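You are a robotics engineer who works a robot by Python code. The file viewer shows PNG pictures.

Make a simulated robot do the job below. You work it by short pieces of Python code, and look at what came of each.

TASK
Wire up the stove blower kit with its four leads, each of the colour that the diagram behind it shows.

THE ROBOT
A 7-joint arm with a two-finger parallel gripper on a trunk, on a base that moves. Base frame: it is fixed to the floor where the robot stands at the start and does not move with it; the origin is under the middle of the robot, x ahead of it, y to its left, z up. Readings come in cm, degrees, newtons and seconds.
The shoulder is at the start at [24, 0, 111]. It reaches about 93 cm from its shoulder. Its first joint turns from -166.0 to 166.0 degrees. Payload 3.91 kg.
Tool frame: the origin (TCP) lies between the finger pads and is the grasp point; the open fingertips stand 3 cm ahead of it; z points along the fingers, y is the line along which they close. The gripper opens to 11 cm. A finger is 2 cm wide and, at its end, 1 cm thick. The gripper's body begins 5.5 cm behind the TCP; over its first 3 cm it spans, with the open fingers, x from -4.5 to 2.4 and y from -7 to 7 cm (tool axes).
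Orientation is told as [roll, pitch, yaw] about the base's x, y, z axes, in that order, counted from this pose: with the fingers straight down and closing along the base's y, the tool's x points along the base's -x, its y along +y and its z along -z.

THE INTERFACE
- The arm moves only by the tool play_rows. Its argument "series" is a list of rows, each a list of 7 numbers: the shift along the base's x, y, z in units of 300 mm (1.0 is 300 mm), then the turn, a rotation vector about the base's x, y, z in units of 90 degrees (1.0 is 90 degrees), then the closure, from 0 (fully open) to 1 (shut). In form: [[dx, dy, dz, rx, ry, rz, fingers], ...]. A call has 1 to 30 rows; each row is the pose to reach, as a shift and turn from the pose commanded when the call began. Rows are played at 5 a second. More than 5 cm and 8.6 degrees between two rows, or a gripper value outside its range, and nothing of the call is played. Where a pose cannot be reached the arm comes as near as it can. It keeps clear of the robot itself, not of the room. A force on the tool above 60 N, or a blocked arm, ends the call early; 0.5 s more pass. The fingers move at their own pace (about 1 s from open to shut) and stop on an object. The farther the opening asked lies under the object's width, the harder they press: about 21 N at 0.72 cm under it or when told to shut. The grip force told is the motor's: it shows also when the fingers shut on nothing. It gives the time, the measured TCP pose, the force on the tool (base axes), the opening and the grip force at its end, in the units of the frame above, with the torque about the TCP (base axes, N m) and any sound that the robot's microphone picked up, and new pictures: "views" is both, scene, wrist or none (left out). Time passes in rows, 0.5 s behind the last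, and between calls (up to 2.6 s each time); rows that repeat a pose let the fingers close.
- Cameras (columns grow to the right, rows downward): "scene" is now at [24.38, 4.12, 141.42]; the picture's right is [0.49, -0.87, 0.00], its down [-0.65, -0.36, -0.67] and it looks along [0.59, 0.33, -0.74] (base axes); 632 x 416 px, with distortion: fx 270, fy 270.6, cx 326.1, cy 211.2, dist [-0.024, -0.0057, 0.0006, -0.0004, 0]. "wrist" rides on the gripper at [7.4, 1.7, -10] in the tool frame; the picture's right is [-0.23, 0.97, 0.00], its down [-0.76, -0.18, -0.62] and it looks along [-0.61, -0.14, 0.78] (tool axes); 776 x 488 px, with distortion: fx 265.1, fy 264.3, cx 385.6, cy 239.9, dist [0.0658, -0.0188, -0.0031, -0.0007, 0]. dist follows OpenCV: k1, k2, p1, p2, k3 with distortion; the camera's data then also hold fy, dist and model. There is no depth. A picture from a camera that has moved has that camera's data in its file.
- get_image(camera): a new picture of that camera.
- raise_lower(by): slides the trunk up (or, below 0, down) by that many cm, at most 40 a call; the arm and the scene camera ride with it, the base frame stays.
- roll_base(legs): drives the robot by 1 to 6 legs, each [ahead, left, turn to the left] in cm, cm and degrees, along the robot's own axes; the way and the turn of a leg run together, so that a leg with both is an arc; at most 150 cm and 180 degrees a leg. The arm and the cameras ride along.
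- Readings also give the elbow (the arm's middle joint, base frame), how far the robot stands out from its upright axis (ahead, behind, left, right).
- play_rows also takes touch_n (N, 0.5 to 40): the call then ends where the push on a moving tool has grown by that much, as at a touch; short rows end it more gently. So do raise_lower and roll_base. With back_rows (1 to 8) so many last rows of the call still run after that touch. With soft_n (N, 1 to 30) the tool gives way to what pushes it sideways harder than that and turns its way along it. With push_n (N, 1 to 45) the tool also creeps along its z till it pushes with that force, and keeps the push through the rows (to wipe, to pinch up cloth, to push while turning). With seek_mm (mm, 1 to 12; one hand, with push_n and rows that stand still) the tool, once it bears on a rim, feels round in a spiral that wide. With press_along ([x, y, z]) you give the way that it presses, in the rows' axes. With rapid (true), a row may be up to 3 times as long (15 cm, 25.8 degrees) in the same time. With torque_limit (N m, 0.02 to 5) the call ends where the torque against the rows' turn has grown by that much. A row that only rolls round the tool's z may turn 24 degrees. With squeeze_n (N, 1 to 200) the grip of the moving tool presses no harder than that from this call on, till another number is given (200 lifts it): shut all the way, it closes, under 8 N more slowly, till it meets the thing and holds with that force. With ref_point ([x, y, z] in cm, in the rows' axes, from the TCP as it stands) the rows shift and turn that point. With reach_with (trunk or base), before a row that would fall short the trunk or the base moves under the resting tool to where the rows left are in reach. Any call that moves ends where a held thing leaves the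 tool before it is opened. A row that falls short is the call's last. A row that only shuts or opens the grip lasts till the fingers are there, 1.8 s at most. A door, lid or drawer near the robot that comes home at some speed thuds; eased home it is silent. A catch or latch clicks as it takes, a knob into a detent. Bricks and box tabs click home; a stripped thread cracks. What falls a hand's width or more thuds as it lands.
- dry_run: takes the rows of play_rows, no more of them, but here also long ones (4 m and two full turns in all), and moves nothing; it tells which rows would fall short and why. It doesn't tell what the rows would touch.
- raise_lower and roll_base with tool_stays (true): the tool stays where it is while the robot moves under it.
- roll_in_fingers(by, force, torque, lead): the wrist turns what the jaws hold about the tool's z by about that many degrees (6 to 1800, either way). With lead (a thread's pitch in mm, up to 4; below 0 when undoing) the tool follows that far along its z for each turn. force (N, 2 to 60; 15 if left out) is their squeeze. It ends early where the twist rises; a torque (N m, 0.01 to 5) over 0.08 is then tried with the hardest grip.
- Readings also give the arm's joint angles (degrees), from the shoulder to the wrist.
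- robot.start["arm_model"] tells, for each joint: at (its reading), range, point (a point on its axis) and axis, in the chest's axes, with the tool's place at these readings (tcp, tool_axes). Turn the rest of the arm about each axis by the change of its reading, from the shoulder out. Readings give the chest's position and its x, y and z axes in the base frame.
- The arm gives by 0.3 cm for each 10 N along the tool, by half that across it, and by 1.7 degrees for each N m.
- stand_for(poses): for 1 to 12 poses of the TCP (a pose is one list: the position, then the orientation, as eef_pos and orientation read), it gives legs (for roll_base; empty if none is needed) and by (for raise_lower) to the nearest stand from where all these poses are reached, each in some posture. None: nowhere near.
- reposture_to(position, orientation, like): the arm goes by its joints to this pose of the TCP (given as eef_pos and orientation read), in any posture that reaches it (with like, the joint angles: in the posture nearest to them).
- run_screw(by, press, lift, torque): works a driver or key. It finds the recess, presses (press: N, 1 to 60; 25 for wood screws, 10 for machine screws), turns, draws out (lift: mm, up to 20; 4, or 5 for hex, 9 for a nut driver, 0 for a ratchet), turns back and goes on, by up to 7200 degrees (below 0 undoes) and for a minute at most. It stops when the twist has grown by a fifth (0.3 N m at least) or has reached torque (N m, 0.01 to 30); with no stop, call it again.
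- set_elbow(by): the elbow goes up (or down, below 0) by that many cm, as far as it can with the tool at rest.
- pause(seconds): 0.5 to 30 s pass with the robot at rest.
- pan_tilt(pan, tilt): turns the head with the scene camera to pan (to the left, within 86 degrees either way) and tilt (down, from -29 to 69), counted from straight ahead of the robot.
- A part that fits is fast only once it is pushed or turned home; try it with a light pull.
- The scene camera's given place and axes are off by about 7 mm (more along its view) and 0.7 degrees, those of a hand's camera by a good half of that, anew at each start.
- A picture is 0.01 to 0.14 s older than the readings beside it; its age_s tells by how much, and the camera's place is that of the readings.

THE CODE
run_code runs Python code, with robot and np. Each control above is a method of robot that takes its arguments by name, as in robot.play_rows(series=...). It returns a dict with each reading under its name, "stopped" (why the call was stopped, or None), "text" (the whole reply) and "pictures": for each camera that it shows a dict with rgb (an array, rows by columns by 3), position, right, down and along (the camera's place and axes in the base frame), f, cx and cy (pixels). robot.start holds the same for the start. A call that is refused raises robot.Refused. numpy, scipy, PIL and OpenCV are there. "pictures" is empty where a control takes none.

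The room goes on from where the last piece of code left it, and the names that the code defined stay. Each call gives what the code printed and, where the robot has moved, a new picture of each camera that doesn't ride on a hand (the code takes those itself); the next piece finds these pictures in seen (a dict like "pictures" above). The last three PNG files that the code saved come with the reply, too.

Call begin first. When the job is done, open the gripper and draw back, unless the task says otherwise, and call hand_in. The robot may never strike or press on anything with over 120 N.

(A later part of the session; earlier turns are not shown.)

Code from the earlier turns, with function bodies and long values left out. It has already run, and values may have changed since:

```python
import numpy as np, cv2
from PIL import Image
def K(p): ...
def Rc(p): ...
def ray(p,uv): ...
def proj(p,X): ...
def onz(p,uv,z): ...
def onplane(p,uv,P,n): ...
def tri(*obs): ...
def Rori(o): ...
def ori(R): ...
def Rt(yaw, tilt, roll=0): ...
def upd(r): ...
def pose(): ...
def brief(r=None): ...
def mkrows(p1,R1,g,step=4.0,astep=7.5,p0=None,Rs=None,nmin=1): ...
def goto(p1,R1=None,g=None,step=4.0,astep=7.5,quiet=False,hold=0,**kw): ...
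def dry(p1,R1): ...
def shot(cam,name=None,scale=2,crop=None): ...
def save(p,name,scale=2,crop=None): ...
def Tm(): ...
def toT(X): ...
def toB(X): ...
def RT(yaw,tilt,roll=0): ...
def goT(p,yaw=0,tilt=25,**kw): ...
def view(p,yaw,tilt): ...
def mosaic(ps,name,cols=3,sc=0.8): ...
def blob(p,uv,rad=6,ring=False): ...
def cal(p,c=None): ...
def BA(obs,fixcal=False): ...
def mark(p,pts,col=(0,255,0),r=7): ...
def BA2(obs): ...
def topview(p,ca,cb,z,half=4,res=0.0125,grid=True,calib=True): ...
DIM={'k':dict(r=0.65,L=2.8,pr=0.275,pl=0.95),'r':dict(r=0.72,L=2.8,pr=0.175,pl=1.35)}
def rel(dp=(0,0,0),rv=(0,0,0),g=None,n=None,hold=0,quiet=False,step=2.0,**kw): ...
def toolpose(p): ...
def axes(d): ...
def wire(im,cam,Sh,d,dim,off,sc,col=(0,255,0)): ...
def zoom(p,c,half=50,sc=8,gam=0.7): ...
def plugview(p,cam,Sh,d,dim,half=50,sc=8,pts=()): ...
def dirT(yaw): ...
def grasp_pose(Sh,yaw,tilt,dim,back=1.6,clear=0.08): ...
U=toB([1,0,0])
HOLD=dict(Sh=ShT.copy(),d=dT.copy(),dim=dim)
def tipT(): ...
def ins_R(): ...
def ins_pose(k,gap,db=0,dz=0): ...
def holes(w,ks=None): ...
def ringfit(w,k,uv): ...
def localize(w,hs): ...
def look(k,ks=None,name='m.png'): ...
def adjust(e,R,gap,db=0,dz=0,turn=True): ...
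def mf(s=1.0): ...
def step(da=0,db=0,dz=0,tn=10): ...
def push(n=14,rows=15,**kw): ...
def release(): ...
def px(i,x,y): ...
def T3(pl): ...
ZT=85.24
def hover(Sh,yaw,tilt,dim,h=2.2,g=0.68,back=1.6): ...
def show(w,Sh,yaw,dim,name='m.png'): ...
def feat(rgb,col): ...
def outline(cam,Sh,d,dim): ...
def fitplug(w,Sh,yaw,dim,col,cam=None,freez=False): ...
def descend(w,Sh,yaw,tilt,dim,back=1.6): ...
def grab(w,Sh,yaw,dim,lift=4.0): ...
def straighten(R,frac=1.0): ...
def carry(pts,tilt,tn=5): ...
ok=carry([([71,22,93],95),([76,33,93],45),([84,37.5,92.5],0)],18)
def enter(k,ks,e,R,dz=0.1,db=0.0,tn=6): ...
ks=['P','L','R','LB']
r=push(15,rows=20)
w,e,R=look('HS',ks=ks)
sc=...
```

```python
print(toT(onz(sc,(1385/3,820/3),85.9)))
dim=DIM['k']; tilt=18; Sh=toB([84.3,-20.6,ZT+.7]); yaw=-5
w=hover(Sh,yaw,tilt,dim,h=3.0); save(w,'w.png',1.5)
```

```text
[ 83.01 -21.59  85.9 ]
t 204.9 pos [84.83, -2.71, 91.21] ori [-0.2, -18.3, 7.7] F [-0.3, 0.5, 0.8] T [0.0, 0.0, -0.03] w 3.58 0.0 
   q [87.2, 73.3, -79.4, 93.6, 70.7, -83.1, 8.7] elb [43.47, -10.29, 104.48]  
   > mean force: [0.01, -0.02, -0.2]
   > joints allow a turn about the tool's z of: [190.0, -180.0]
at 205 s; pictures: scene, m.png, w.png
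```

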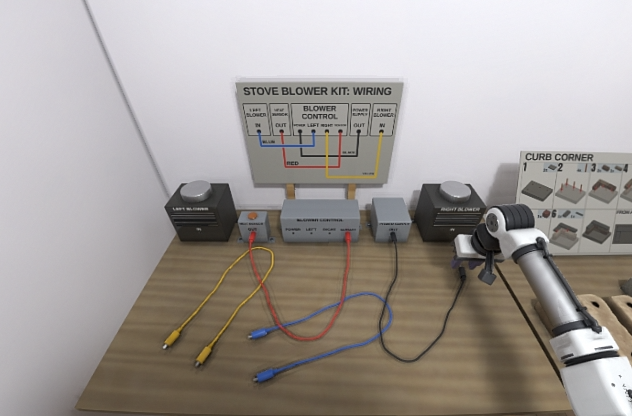

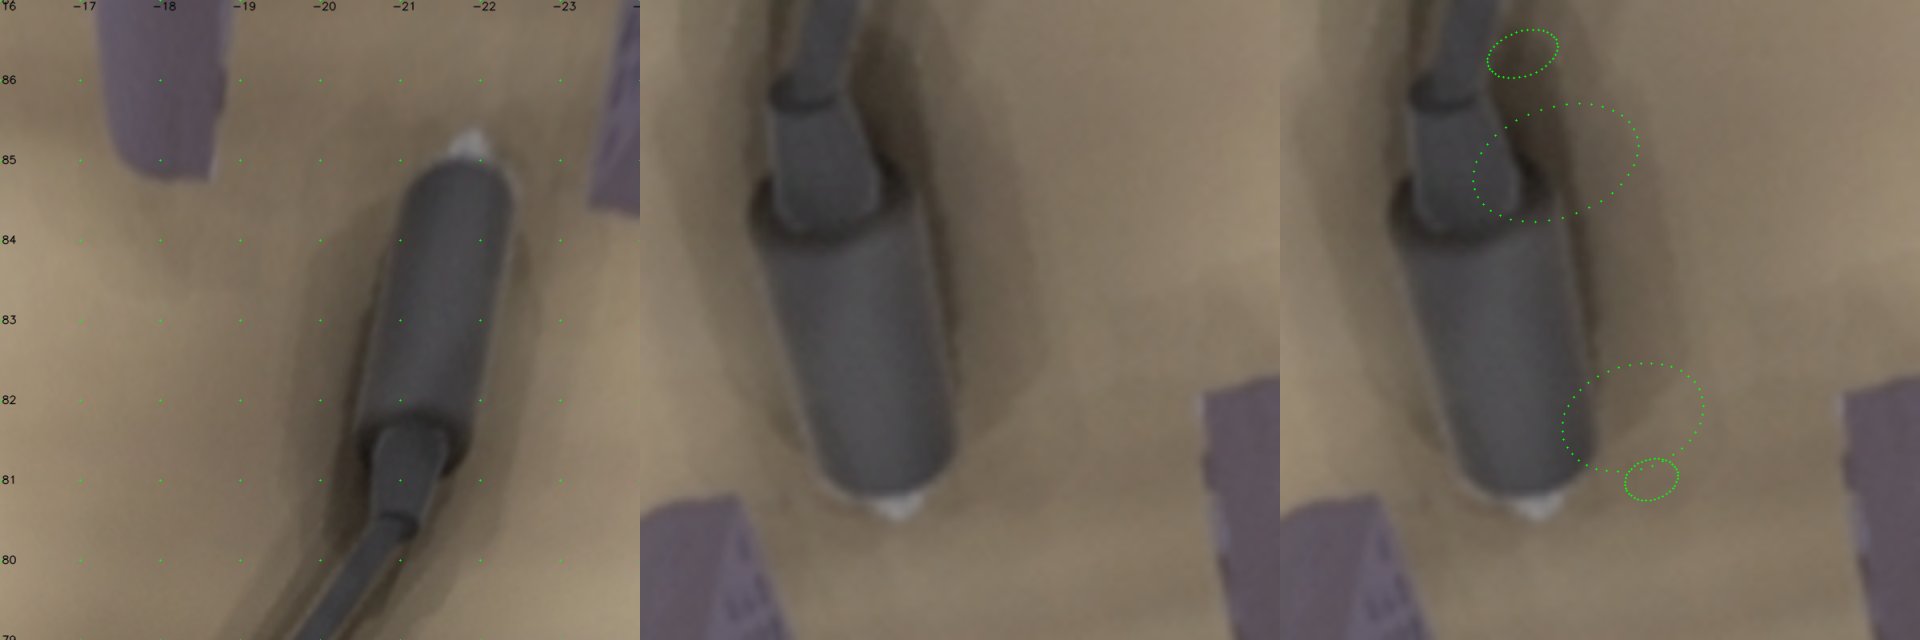

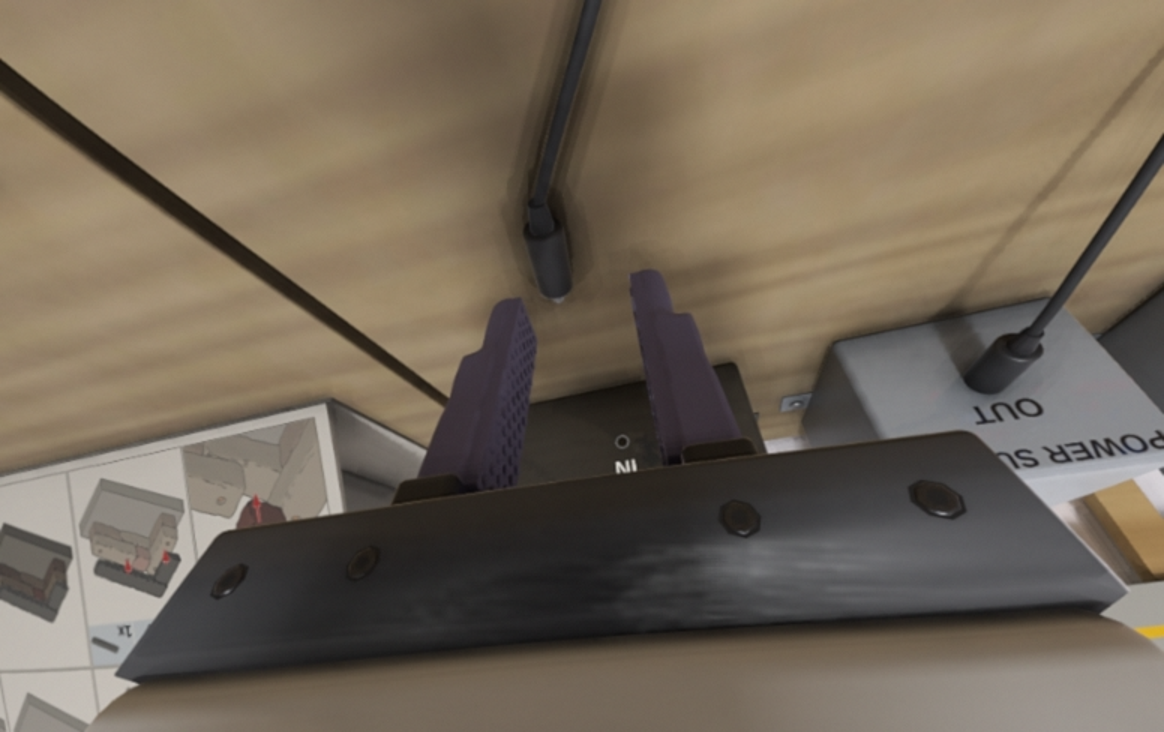

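```python
r=upd(robot.set_elbow(by=6)); w=shot('wrist')
Sh=toB([84.4,-21.72,ZT+.7]); yaw=-10
Sh,yaw=fitplug(w,Sh,yaw,dim,'k'); show(w,Sh,yaw,dim,'m0.png')
w=descend(w,Sh,yaw,tilt,dim)
Sh,yaw=fitplug(w,Sh,yaw,dim,'k'); show(w,Sh,yaw,dim)
p,Rw=toolpose(w); t_=Rw.T@(Sh-p); print(t_)
```

```text
fit [ 84.39 -21.78  85.94] yaw -13.6 rms 0.59 bias -0.68
shift [ 0.28 -0.95 -2.67] turn [ 0.26  0.35 -8.91]
t 209.8 pos [85.05, -3.73, 88.19] ori [0.2, -17.8, -1.7] F [0.0, -0.3, 0.8] T [-0.01, 0.02, -0.01] w 3.58 0.3 
   q [87.7, 81.0, -92.0, 91.9, 74.9, -71.6, 20.5] elb [43.57, -11.14, 109.25] STOP: stopped in row 9: the force on the tool changed by as much as was asked; the commanded pose now lies on the row's line, as far along as the tool got
   > joints allow a turn about the tool's z of: [250.0, -190.0]
   > stopped in row 9: the force on the tool changed by as much as was asked; the commanded pose now lies on the row's line, as far along as the tool got
tool [ 82.29 -21.56  88.24] reading [ 82.36 -21.64  88.19] wanted [ 82.26 -21.59  88.13]
fit [ 84.44 -21.76  85.94] yaw -12.1 rms 0.79 bias 0.1
[-1.34  0.32  2.84]
at 210 s; pictures: scene, m0.png, m.png
```

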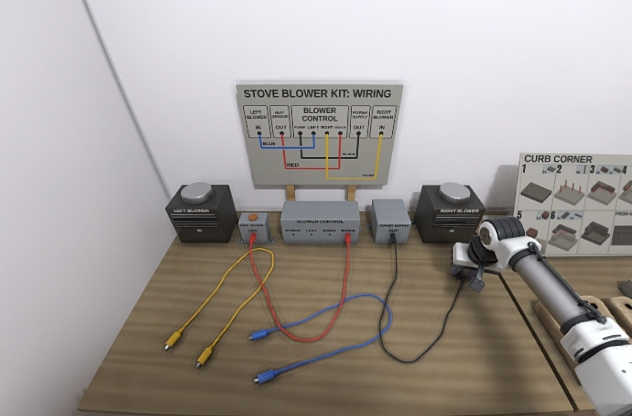

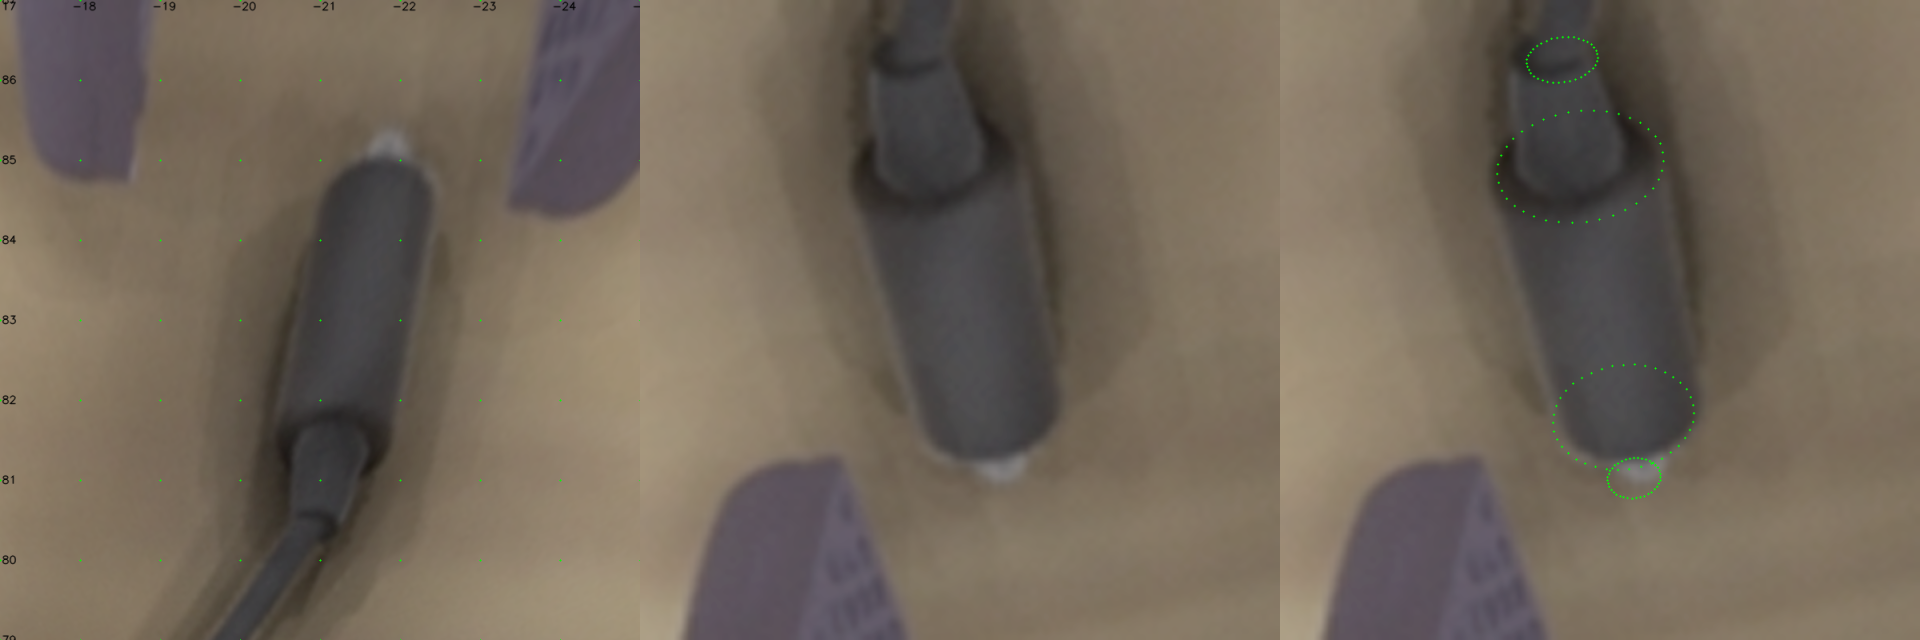

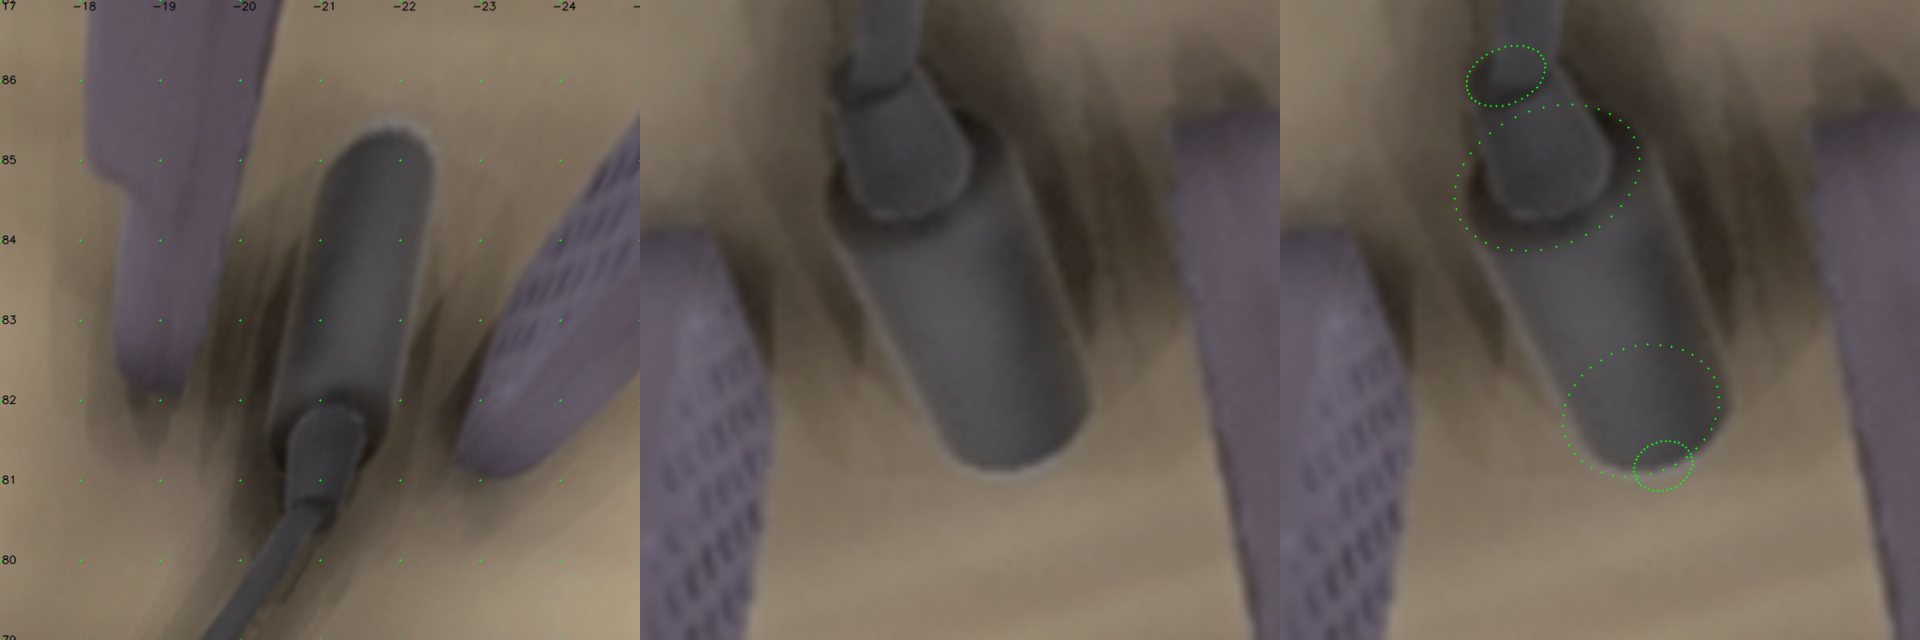

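```python
wg,wl=grab(w,Sh,yaw,dim,lift=6)
```

```text
in tool [-1.34  0.32  2.84] [-0.95  0.03  0.31]
t 213.1 pos [85.1, -3.68, 88.19] ori [0.2, -17.8, -1.7] F [0.0, -0.9, 0.0] T [0.01, 0.02, 0.0] w 1.37 20.9 
   q [87.6, 81.0, -91.9, 91.9, 74.9, -71.6, 20.5] elb [43.45, -11.08, 109.34]  
   > mean force: [-0.01, -0.14, -0.26]
   > joints allow a turn about the tool's z of: [250.0, -190.0]
t 215.2 pos [85.1, -3.62, 94.12] ori [0.2, -17.8, -1.7] F [0.0, 0.3, -0.9] T [0.01, 0.01, 0.01] w 1.37 21.5 
   q [87.5, 85.6, -87.4, 93.1, 79.7, -76.1, 20.8] elb [43.55, -11.55, 112.34]  
   > mean force: [0.07, -0.14, 0.47]
   > joints allow a turn about the tool's z of: [180.0, -190.0]
at 215 s; pictures: scene, m.png
```

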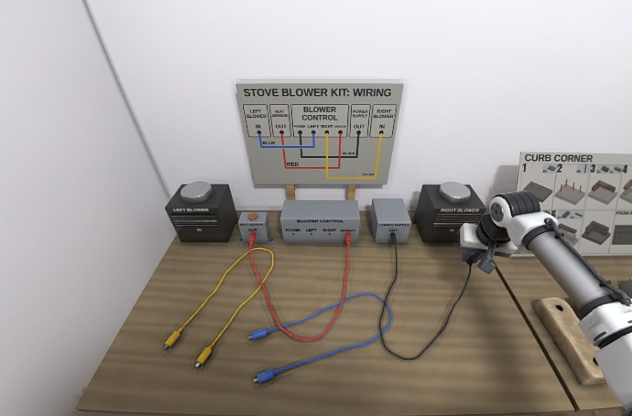

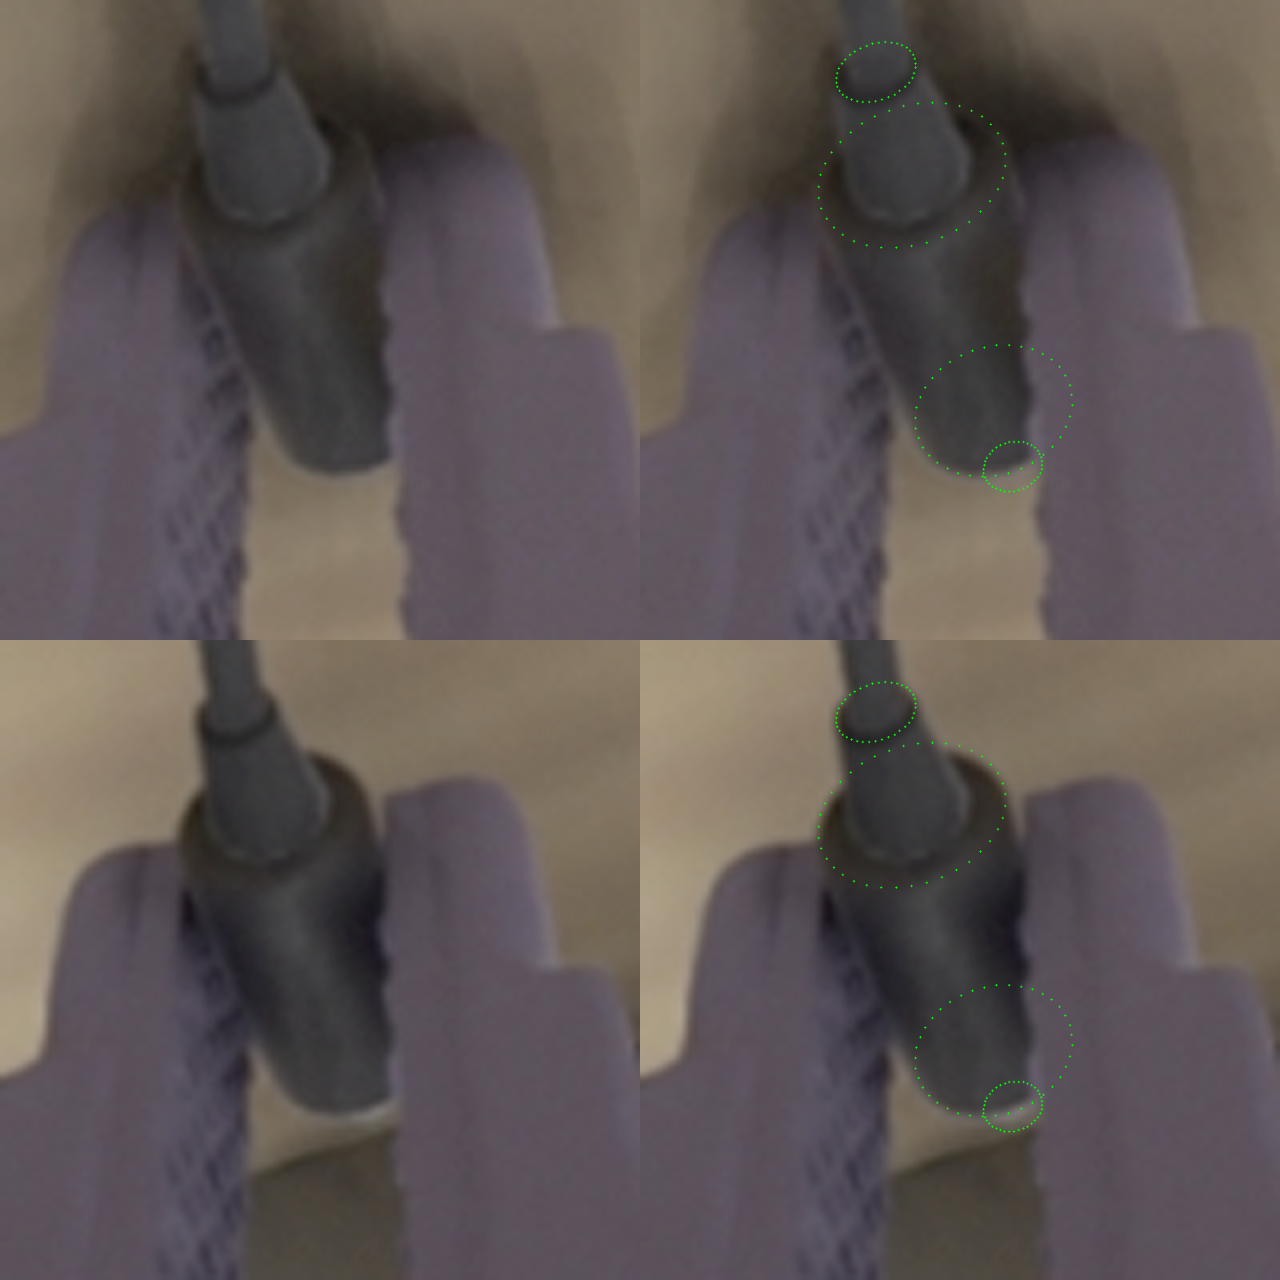

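```python
ok=carry([([77,-12,99],0),([76,14,99],0),([80,26,96],0),([85,26,92.5],0)],18)
ks=['P','L','R']
if ok:
    P,R=ins_pose('P',3.0,0.7,-0.3)
    goto(P,R,step=1.0,astep=4,hold=3,touch_n=5)
    w,e,R=look('P',ks=ks,name='m0.png')
    adjust(e,R,1.2,0.55,-0.2)
    w,e,R=look('P',ks=ks)
```

```text
t 242.0 pos [81.26, 44.19, 91.05] ori [0.1, -17.4, 12.0] F [0.2, 0.9, -0.1] T [0.05, -0.01, 0.0] w 1.37 21.3 
   q [40.8, 82.7, -90.0, 104.8, 67.0, -84.5, 65.6] elb [63.81, 8.49, 110.06]  
   > mean force: [0.09, 0.2, 0.0]
   > joints allow a turn about the tool's z of: [130.0, -240.0]
holes ['R'] corr [-0.04  0.03 -0.03 -0.01 -0.01 -0.  ] res [-0.02  0.01]
tip-socket (a,b,z) [-3.02  0.66 -0.38] plug yaw,pitch [-0.24 -0.34]
holes ['P', 'L', 'R'] corr [-0.01 -0.1  -0.11  0.02 -0.01  0.  ] res [ 0.13 -0.06 -0.11  0.05 -0.02 -0.03]
tip-socket (a,b,z) [-1.28  0.6  -0.11] plug yaw,pitch [-0.21  0.22]
at 244 s; pictures: scene, m0.png, m.png
```

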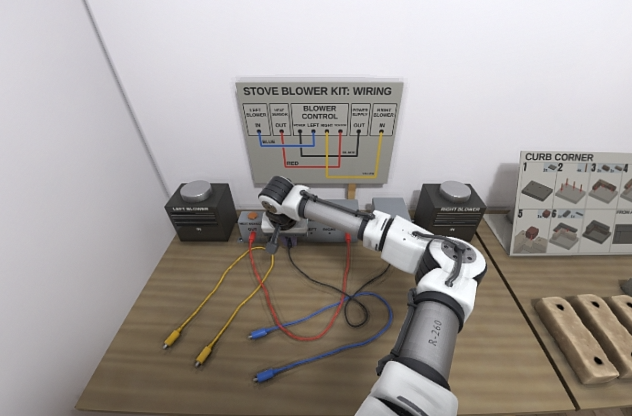

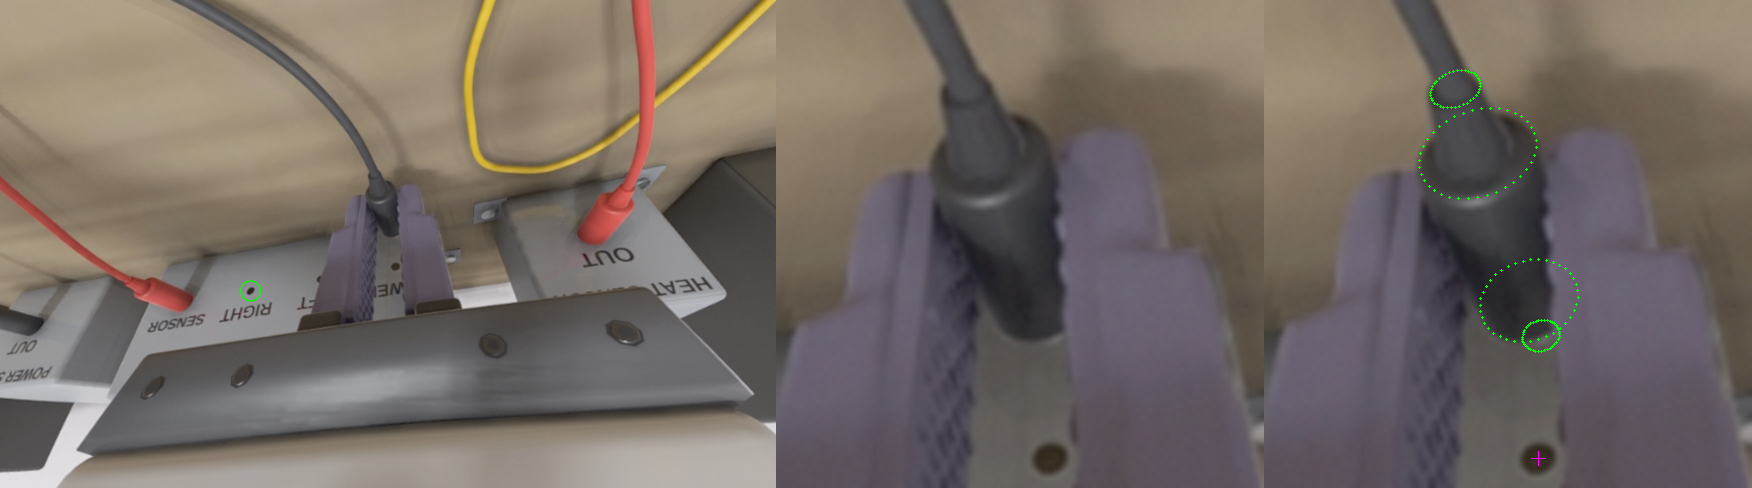

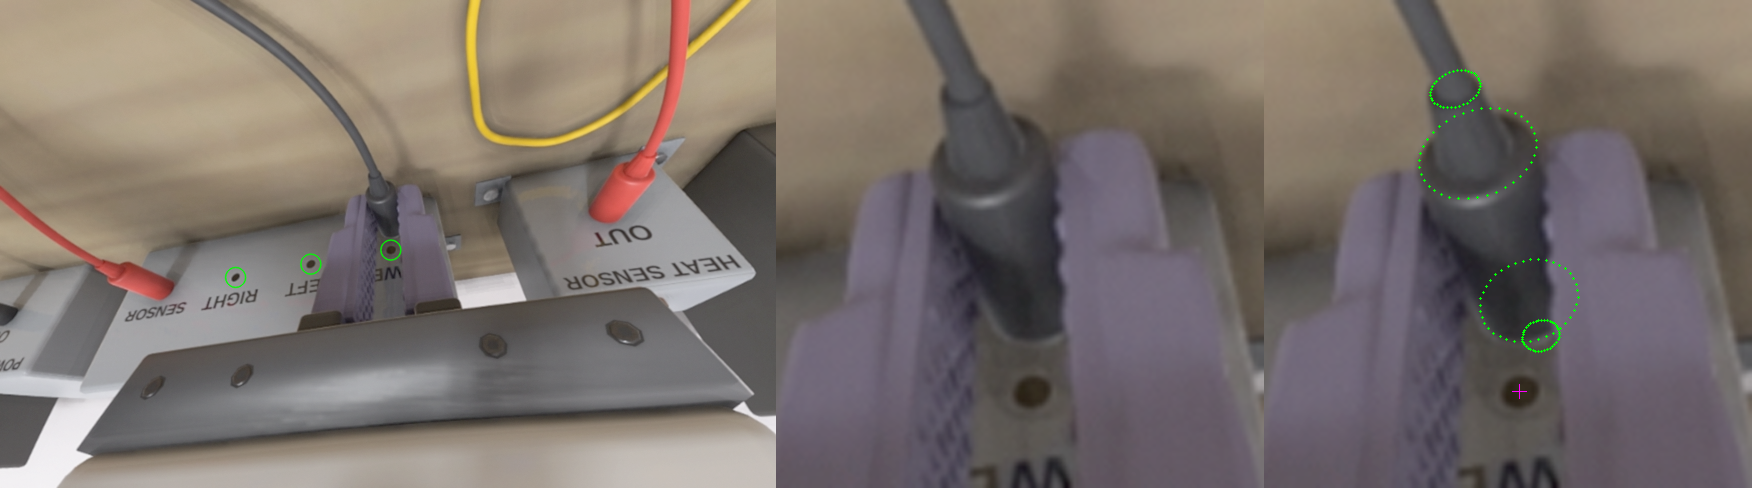

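```python
ks=['L','R']
w,e,R=enter('P',ks,e,R,dz=0.08)
```

```text
holes ['L', 'R'] corr [-0.04 -0.01  0.06  0.    0.01 -0.  ] res [-0.11 -0.    0.09 -0.  ]
tip-socket (a,b,z) [-0.53  0.09  0.05] plug yaw,pitch [0.36 0.24]
t 247.8 pos [84.75, 44.28, 91.48] ori [0.0, -17.7, 12.6] F [-0.9, -0.1, -0.3] T [-0.03, 0.01, -0.03] w 1.37 21.5 
   q [38.9, 82.7, -88.7, 97.8, 67.6, -83.3, 60.0] elb [64.03, 9.56, 110.05] STOP: stopped in row 13: the force on the tool changed by as much as was asked; the commanded pose now lies on the row's line, as far along as the tool got
   > joints allow a turn about the tool's z of: [140.0, -230.0]
   > stopped in row 13: the force on the tool changed by as much as was asked; the commanded pose now lies on the row's line, as far along as the tool got
[ 0.    0.14 -0.62]
holes ['L', 'R'] corr [-0.1   0.06  0.02 -0.01 -0.01 -0.01] res [-0.1   0.02  0.06  0.  ]
tip-socket (a,b,z) [0.4  0.04 0.03] plug yaw,pitch [ 0.33 -0.04]
at 248 s; pictures: scene, m0.png, m.png
```

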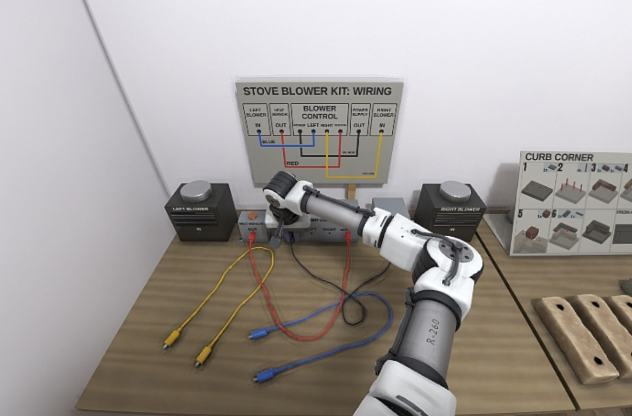

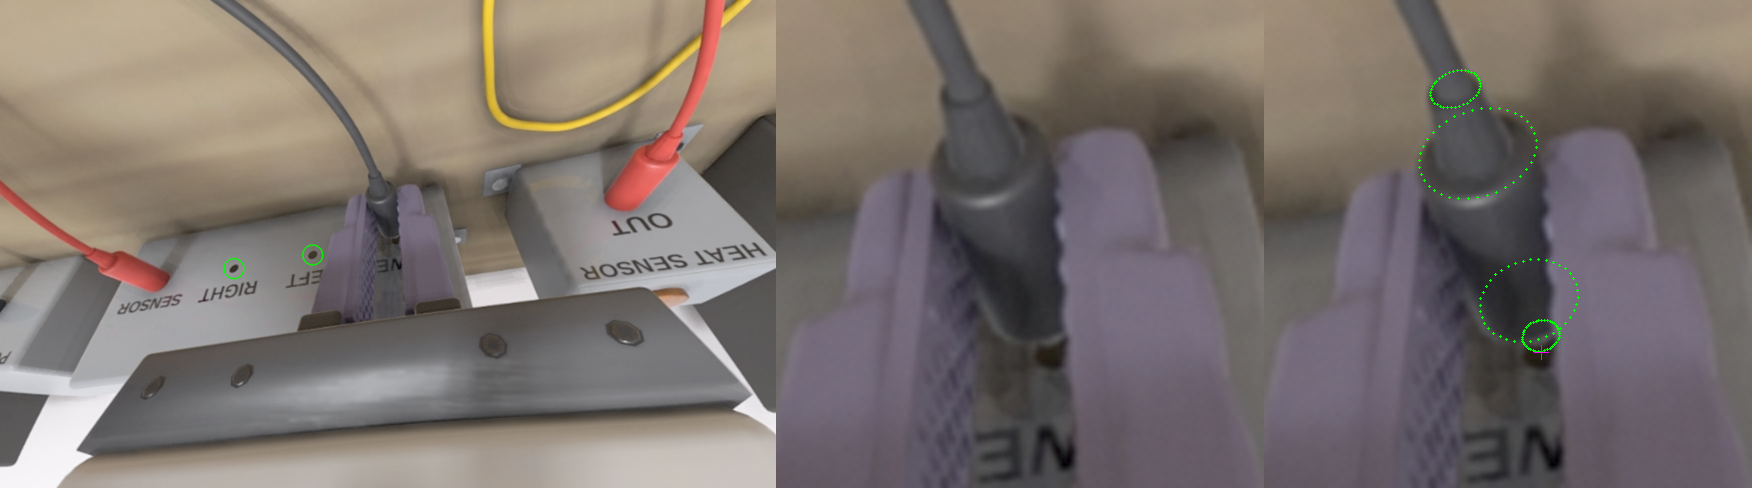

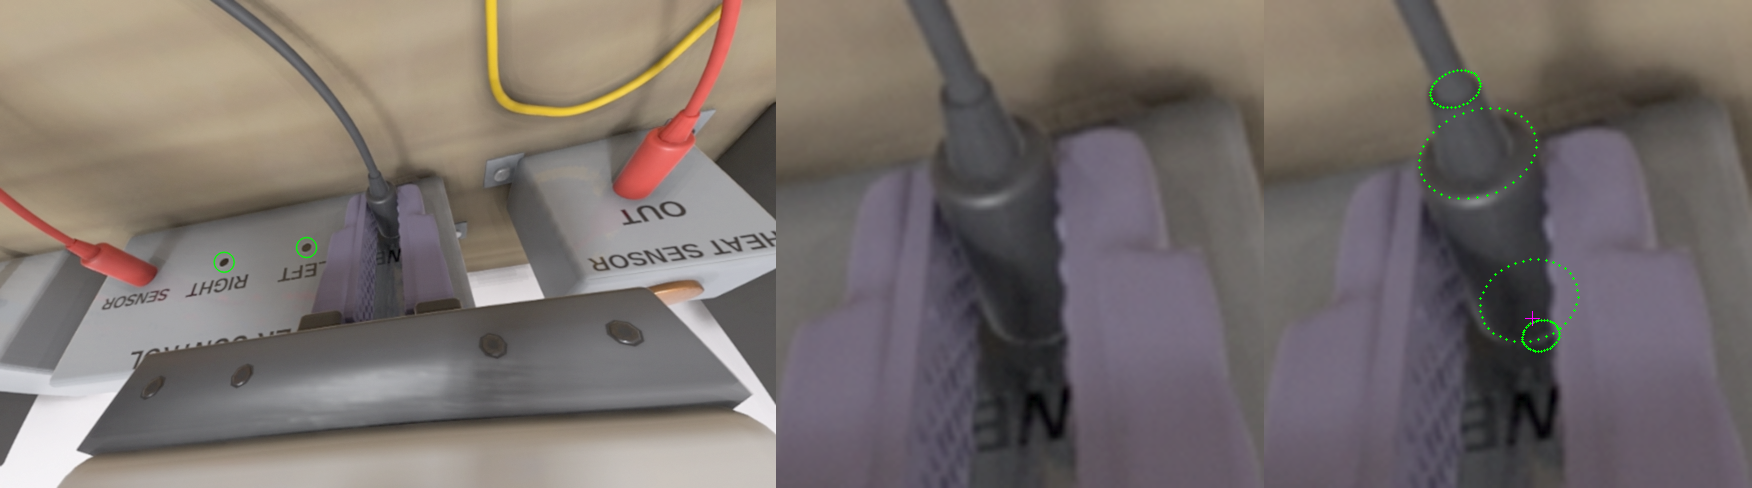

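```python
r=push(15,rows=20)
w,e,R=look('P',ks=ks,name='m0.png')
if 'snap' in r['text']:
    release()
    goT([80,28,101],20,15,quiet=True)
    goT([70,38,101],100,15,quiet=True)
    goT([65,42,97],160,18,hold=3)
    w=shot('wrist','w.png',1.5)
    Image.fromarray(topview(w,62,44,ZT+.7,half=10,res=0.02)).save('m.png')
```

```text
t 252.7 pos [85.35, 44.41, 91.4] ori [-0.1, -17.0, 12.6] F [-17.1, -5.1, -0.5] T [-0.11, 0.35, -0.09] w 1.37 21.2 
   q [37.9, 82.6, -88.3, 95.6, 68.3, -83.7, 58.7] elb [64.22, 10.42, 110.13]  
   > mean force: [-12.07, -3.96, -0.05]
   > joints allow a turn about the tool's z of: [150.0, -230.0]
   > heard: snap
F [-12.63  -1.32  -0.05] pos [92.82 25.34 91.4 ]
holes ['L', 'R'] corr [-0.07  0.07  0.04 -0.01 -0.    0.  ] res [-0.09  0.08  0.06 -0.06]
tip-socket (a,b,z) [0.95 0.05 0.01] plug yaw,pitch [ 0.34 -0.85]
F before [-17.04  -1.85  -0.1 ]
step -0.4 0 0 pos [92.79 25.33 91.37] F [-5.3  -0.6  -0.18] T [-0.02  0.11 -0.05] []
step -0.13243815619446367 0 0 pos [92.78 25.33 91.37] F [-2.69 -0.52 -0.22] T [-0.02  0.09 -0.01] []
t 259.5 pos [84.43, 44.16, 95.46] ori [0.1, -17.6, 12.6] F [-0.8, 1.2, -0.3] T [0.02, 0.0, -0.05] w 3.07 0.0 
   q [38.9, 84.6, -84.7, 98.8, 70.2, -87.2, 59.7] elb [64.18, 9.39, 111.34]  
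   > joints allow a turn about the tool's z of: [130.0, -230.0]
t 266.0 pos [54.62, 54.9, 97.09] ori [0.0, -18.1, 172.3] F [-0.4, 0.4, 0.1] T [-0.02, 0.03, 0.0] w 3.07 0.1 
   q [23.2, 79.7, -78.9, 115.6, 102.2, -97.1, -65.1] elb [66.03, 19.31, 107.72]  
   > mean force: [0.02, -0.23, 0.01]
   > joints allow a turn about the tool's z of: [260.0, -100.0]
   T: [65.   42.09 97.09]
at 266 s; pictures: scene, m0.png, w.png, m.png
```

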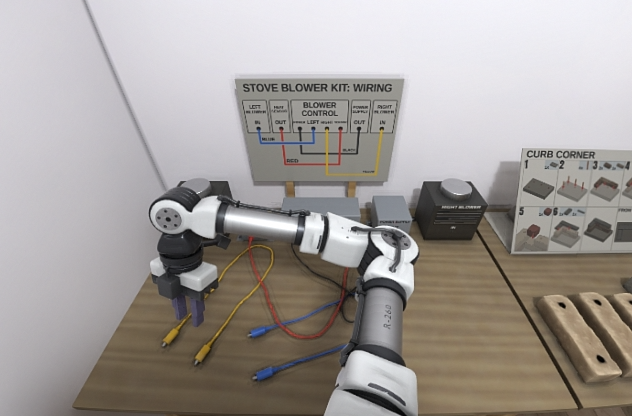

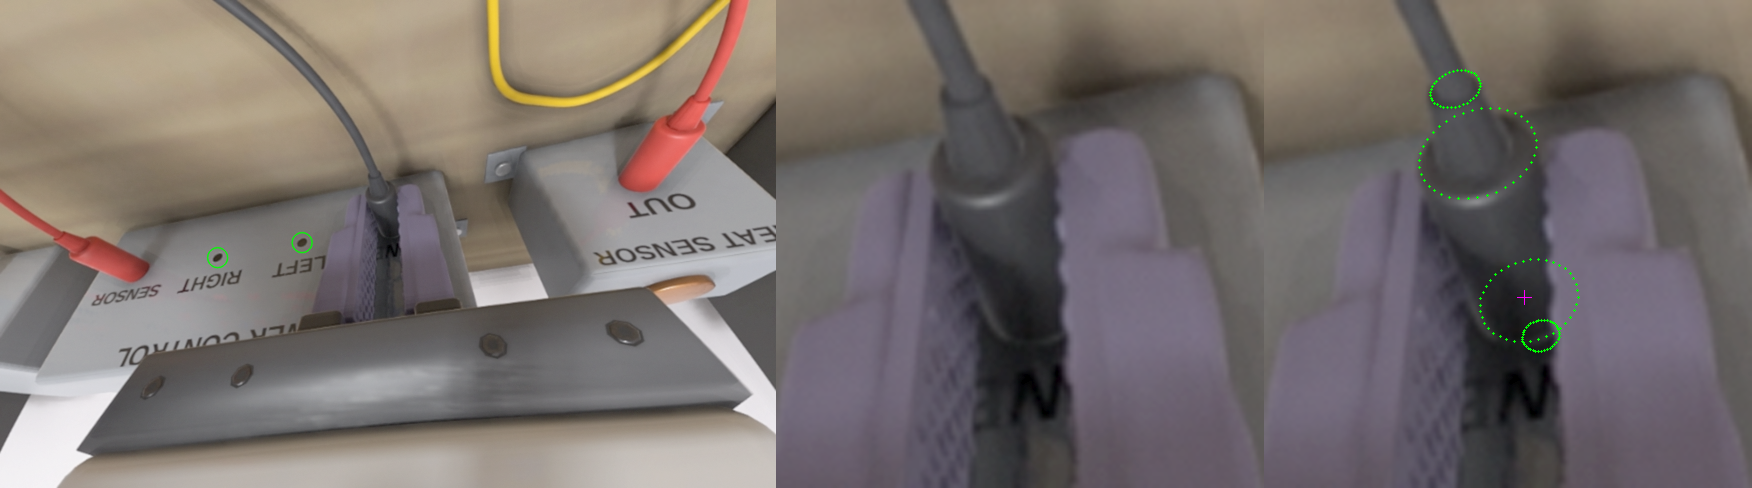

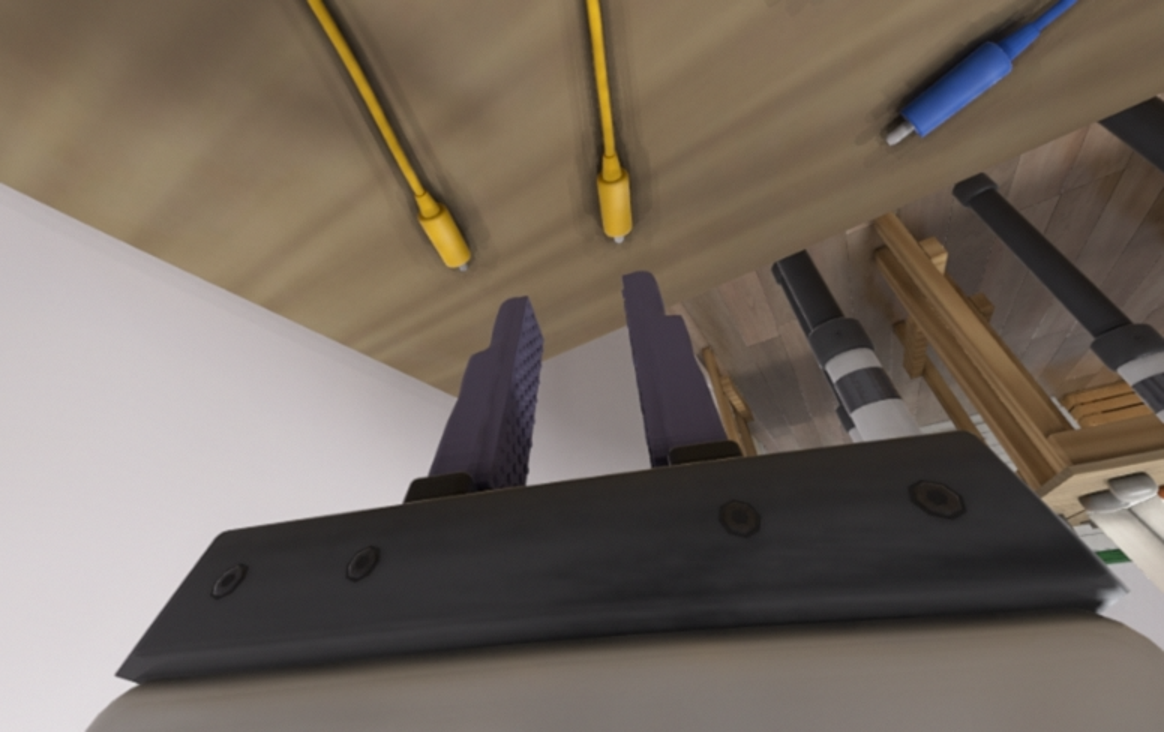

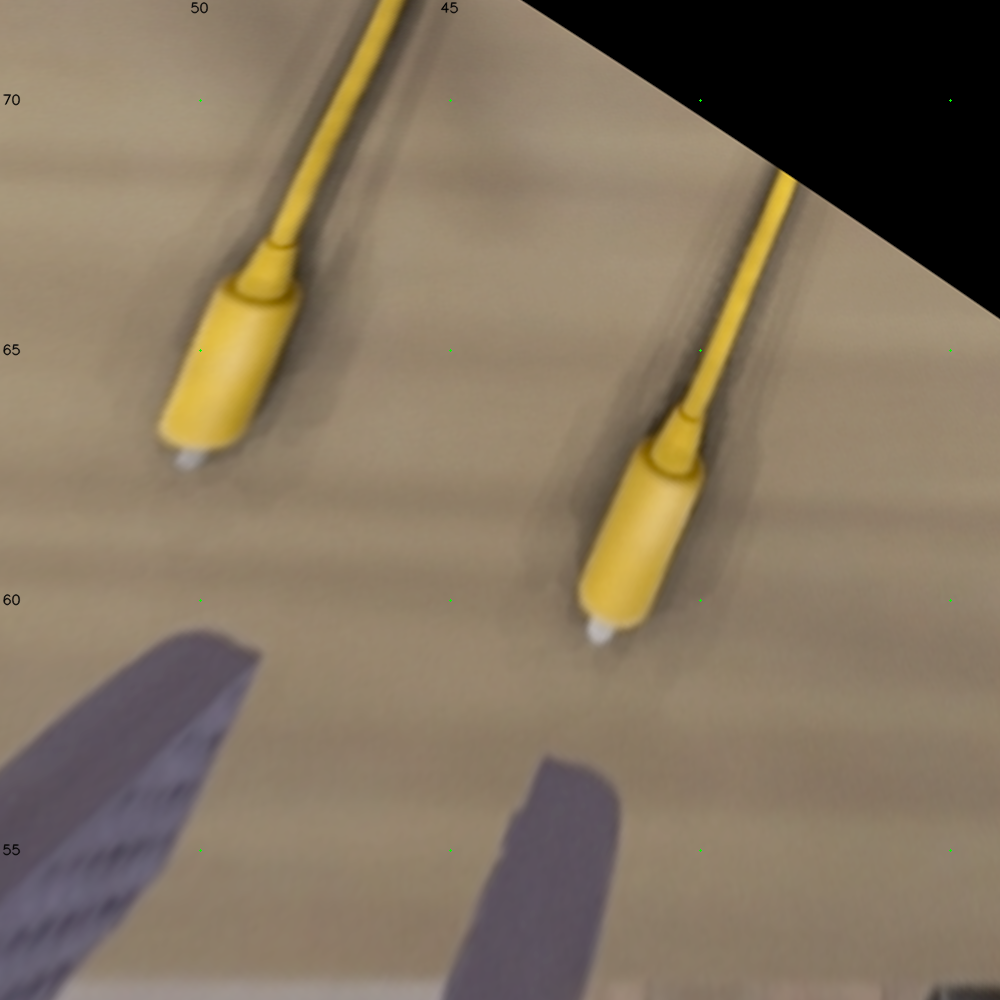

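```python
DIM['y']=dict(DIM['k']); DIM['b']=dict(DIM['k']); dim=DIM['y']; tilt=18
y1=fitplug(w,toB([63.4,49.95,ZT+.7]),157,dim,'y')
Sh,yaw=fitplug(w,toB([60.0,41.7,ZT+.7]),157,dim,'y')
r=upd(robot.set_elbow(by=6))
w=hover(Sh,yaw,tilt,dim)
Sh,yaw=fitplug(w,Sh,yaw,dim,'y'); Sh=Sh+0.08*dirT(yaw); show(w,Sh,yaw,dim,'m0.png')
w=descend(w,Sh,yaw,tilt,dim)
Sh,yaw=fitplug(w,Sh,yaw,dim,'y'); Sh=Sh+0.05*dirT(yaw); show(w,Sh,yaw,dim,'m1.png')
p,Rw=toolpose(w); t_=Rw.T@(Sh-p); print(t_)
if abs(t_[1]-0.31)<0.5 and p[2]<88.35 and abs(t_[0]+1.4)<0.3: wg,wl=grab(w,Sh,yaw,dim)
```

```text
fit [63.59 49.83 85.94] yaw 156.1 rms 0.45 bias -0.54
fit [60.17 41.61 85.94] yaw 159.0 rms 0.82 bias -1.01
t 270.6 pos [52.11, 53.13, 90.57] ori [-0.2, -17.7, 171.3] F [-0.8, 0.8, 0.1] T [0.01, -0.02, -0.01] w 3.47 0.1 
   q [27.0, 86.0, -91.7, 122.0, 101.6, -82.6, -63.9] elb [66.18, 16.88, 109.82]  
   > mean force: [-0.07, -0.18, -0.06]
   > joints allow a turn about the tool's z of: [250.0, -110.0]
fit [59.88 41.93 85.94] yaw 155.2 rms 0.6 bias -0.76
shift [-0.19  0.05 -1.94] turn [-0.08  0.29 -3.84]
t 274.0 pos [51.95, 53.23, 88.21] ori [0.2, -18.2, 167.6] F [-0.2, 0.8, -0.1] T [0.04, -0.02, -0.03] w 3.47 0.1 
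   q [27.5, 83.9, -94.4, 122.2, 98.2, -80.5, -60.8] elb [66.13, 16.67, 108.13] STOP: stopped in row 9: the force on the tool changed by as much as was asked; the commanded pose now lies on the row's line, as far along as the tool got
   > joints allow a turn about the tool's z of: [250.0, -110.0]
   > stopped in row 9: the force on the tool changed by as much as was asked; the commanded pose now lies on the row's line, as far along as the tool got
tool [61.93 41.22 88.1 ] reading [62.04 41.03 88.22] wanted [61.86 41.36 88.13]
fit [60.13 41.66 85.94] yaw 155.9 rms 0.62 bias -0.66
[-1.12  0.34  2.63]
in tool [-1.12  0.34  2.63] [-0.95  0.01  0.31]
t 277.1 pos [51.95, 53.23, 88.21] ori [0.0, -18.1, 167.2] F [0.7, -0.4, -0.2] T [-0.02, -0.03, 0.01] w 1.37 20.9 
   q [27.6, 83.9, -94.4, 122.3, 98.1, -80.4, -60.3] elb [66.13, 16.67, 108.13]  
   > mean force: [-0.05, -0.12, 0.12]
   > joints allow a turn about the tool's z of: [250.0, -110.0]
t 278.6 pos [51.96, 53.27, 92.08] ori [0.1, -18.1, 167.0] F [-0.3, 0.1, -0.5] T [-0.01, 0.0, -0.01] w 1.37 21.0 
   q [27.5, 86.0, -89.2, 122.8, 102.5, -83.5, -59.2] elb [65.88, 16.71, 110.11]  
   > mean force: [-0.19, 0.02, 0.38]
   > joints allow a turn about the tool's z of: [250.0, -110.0]
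at 279 s; pictures: scene, m0.png, m1.png, m.png
```

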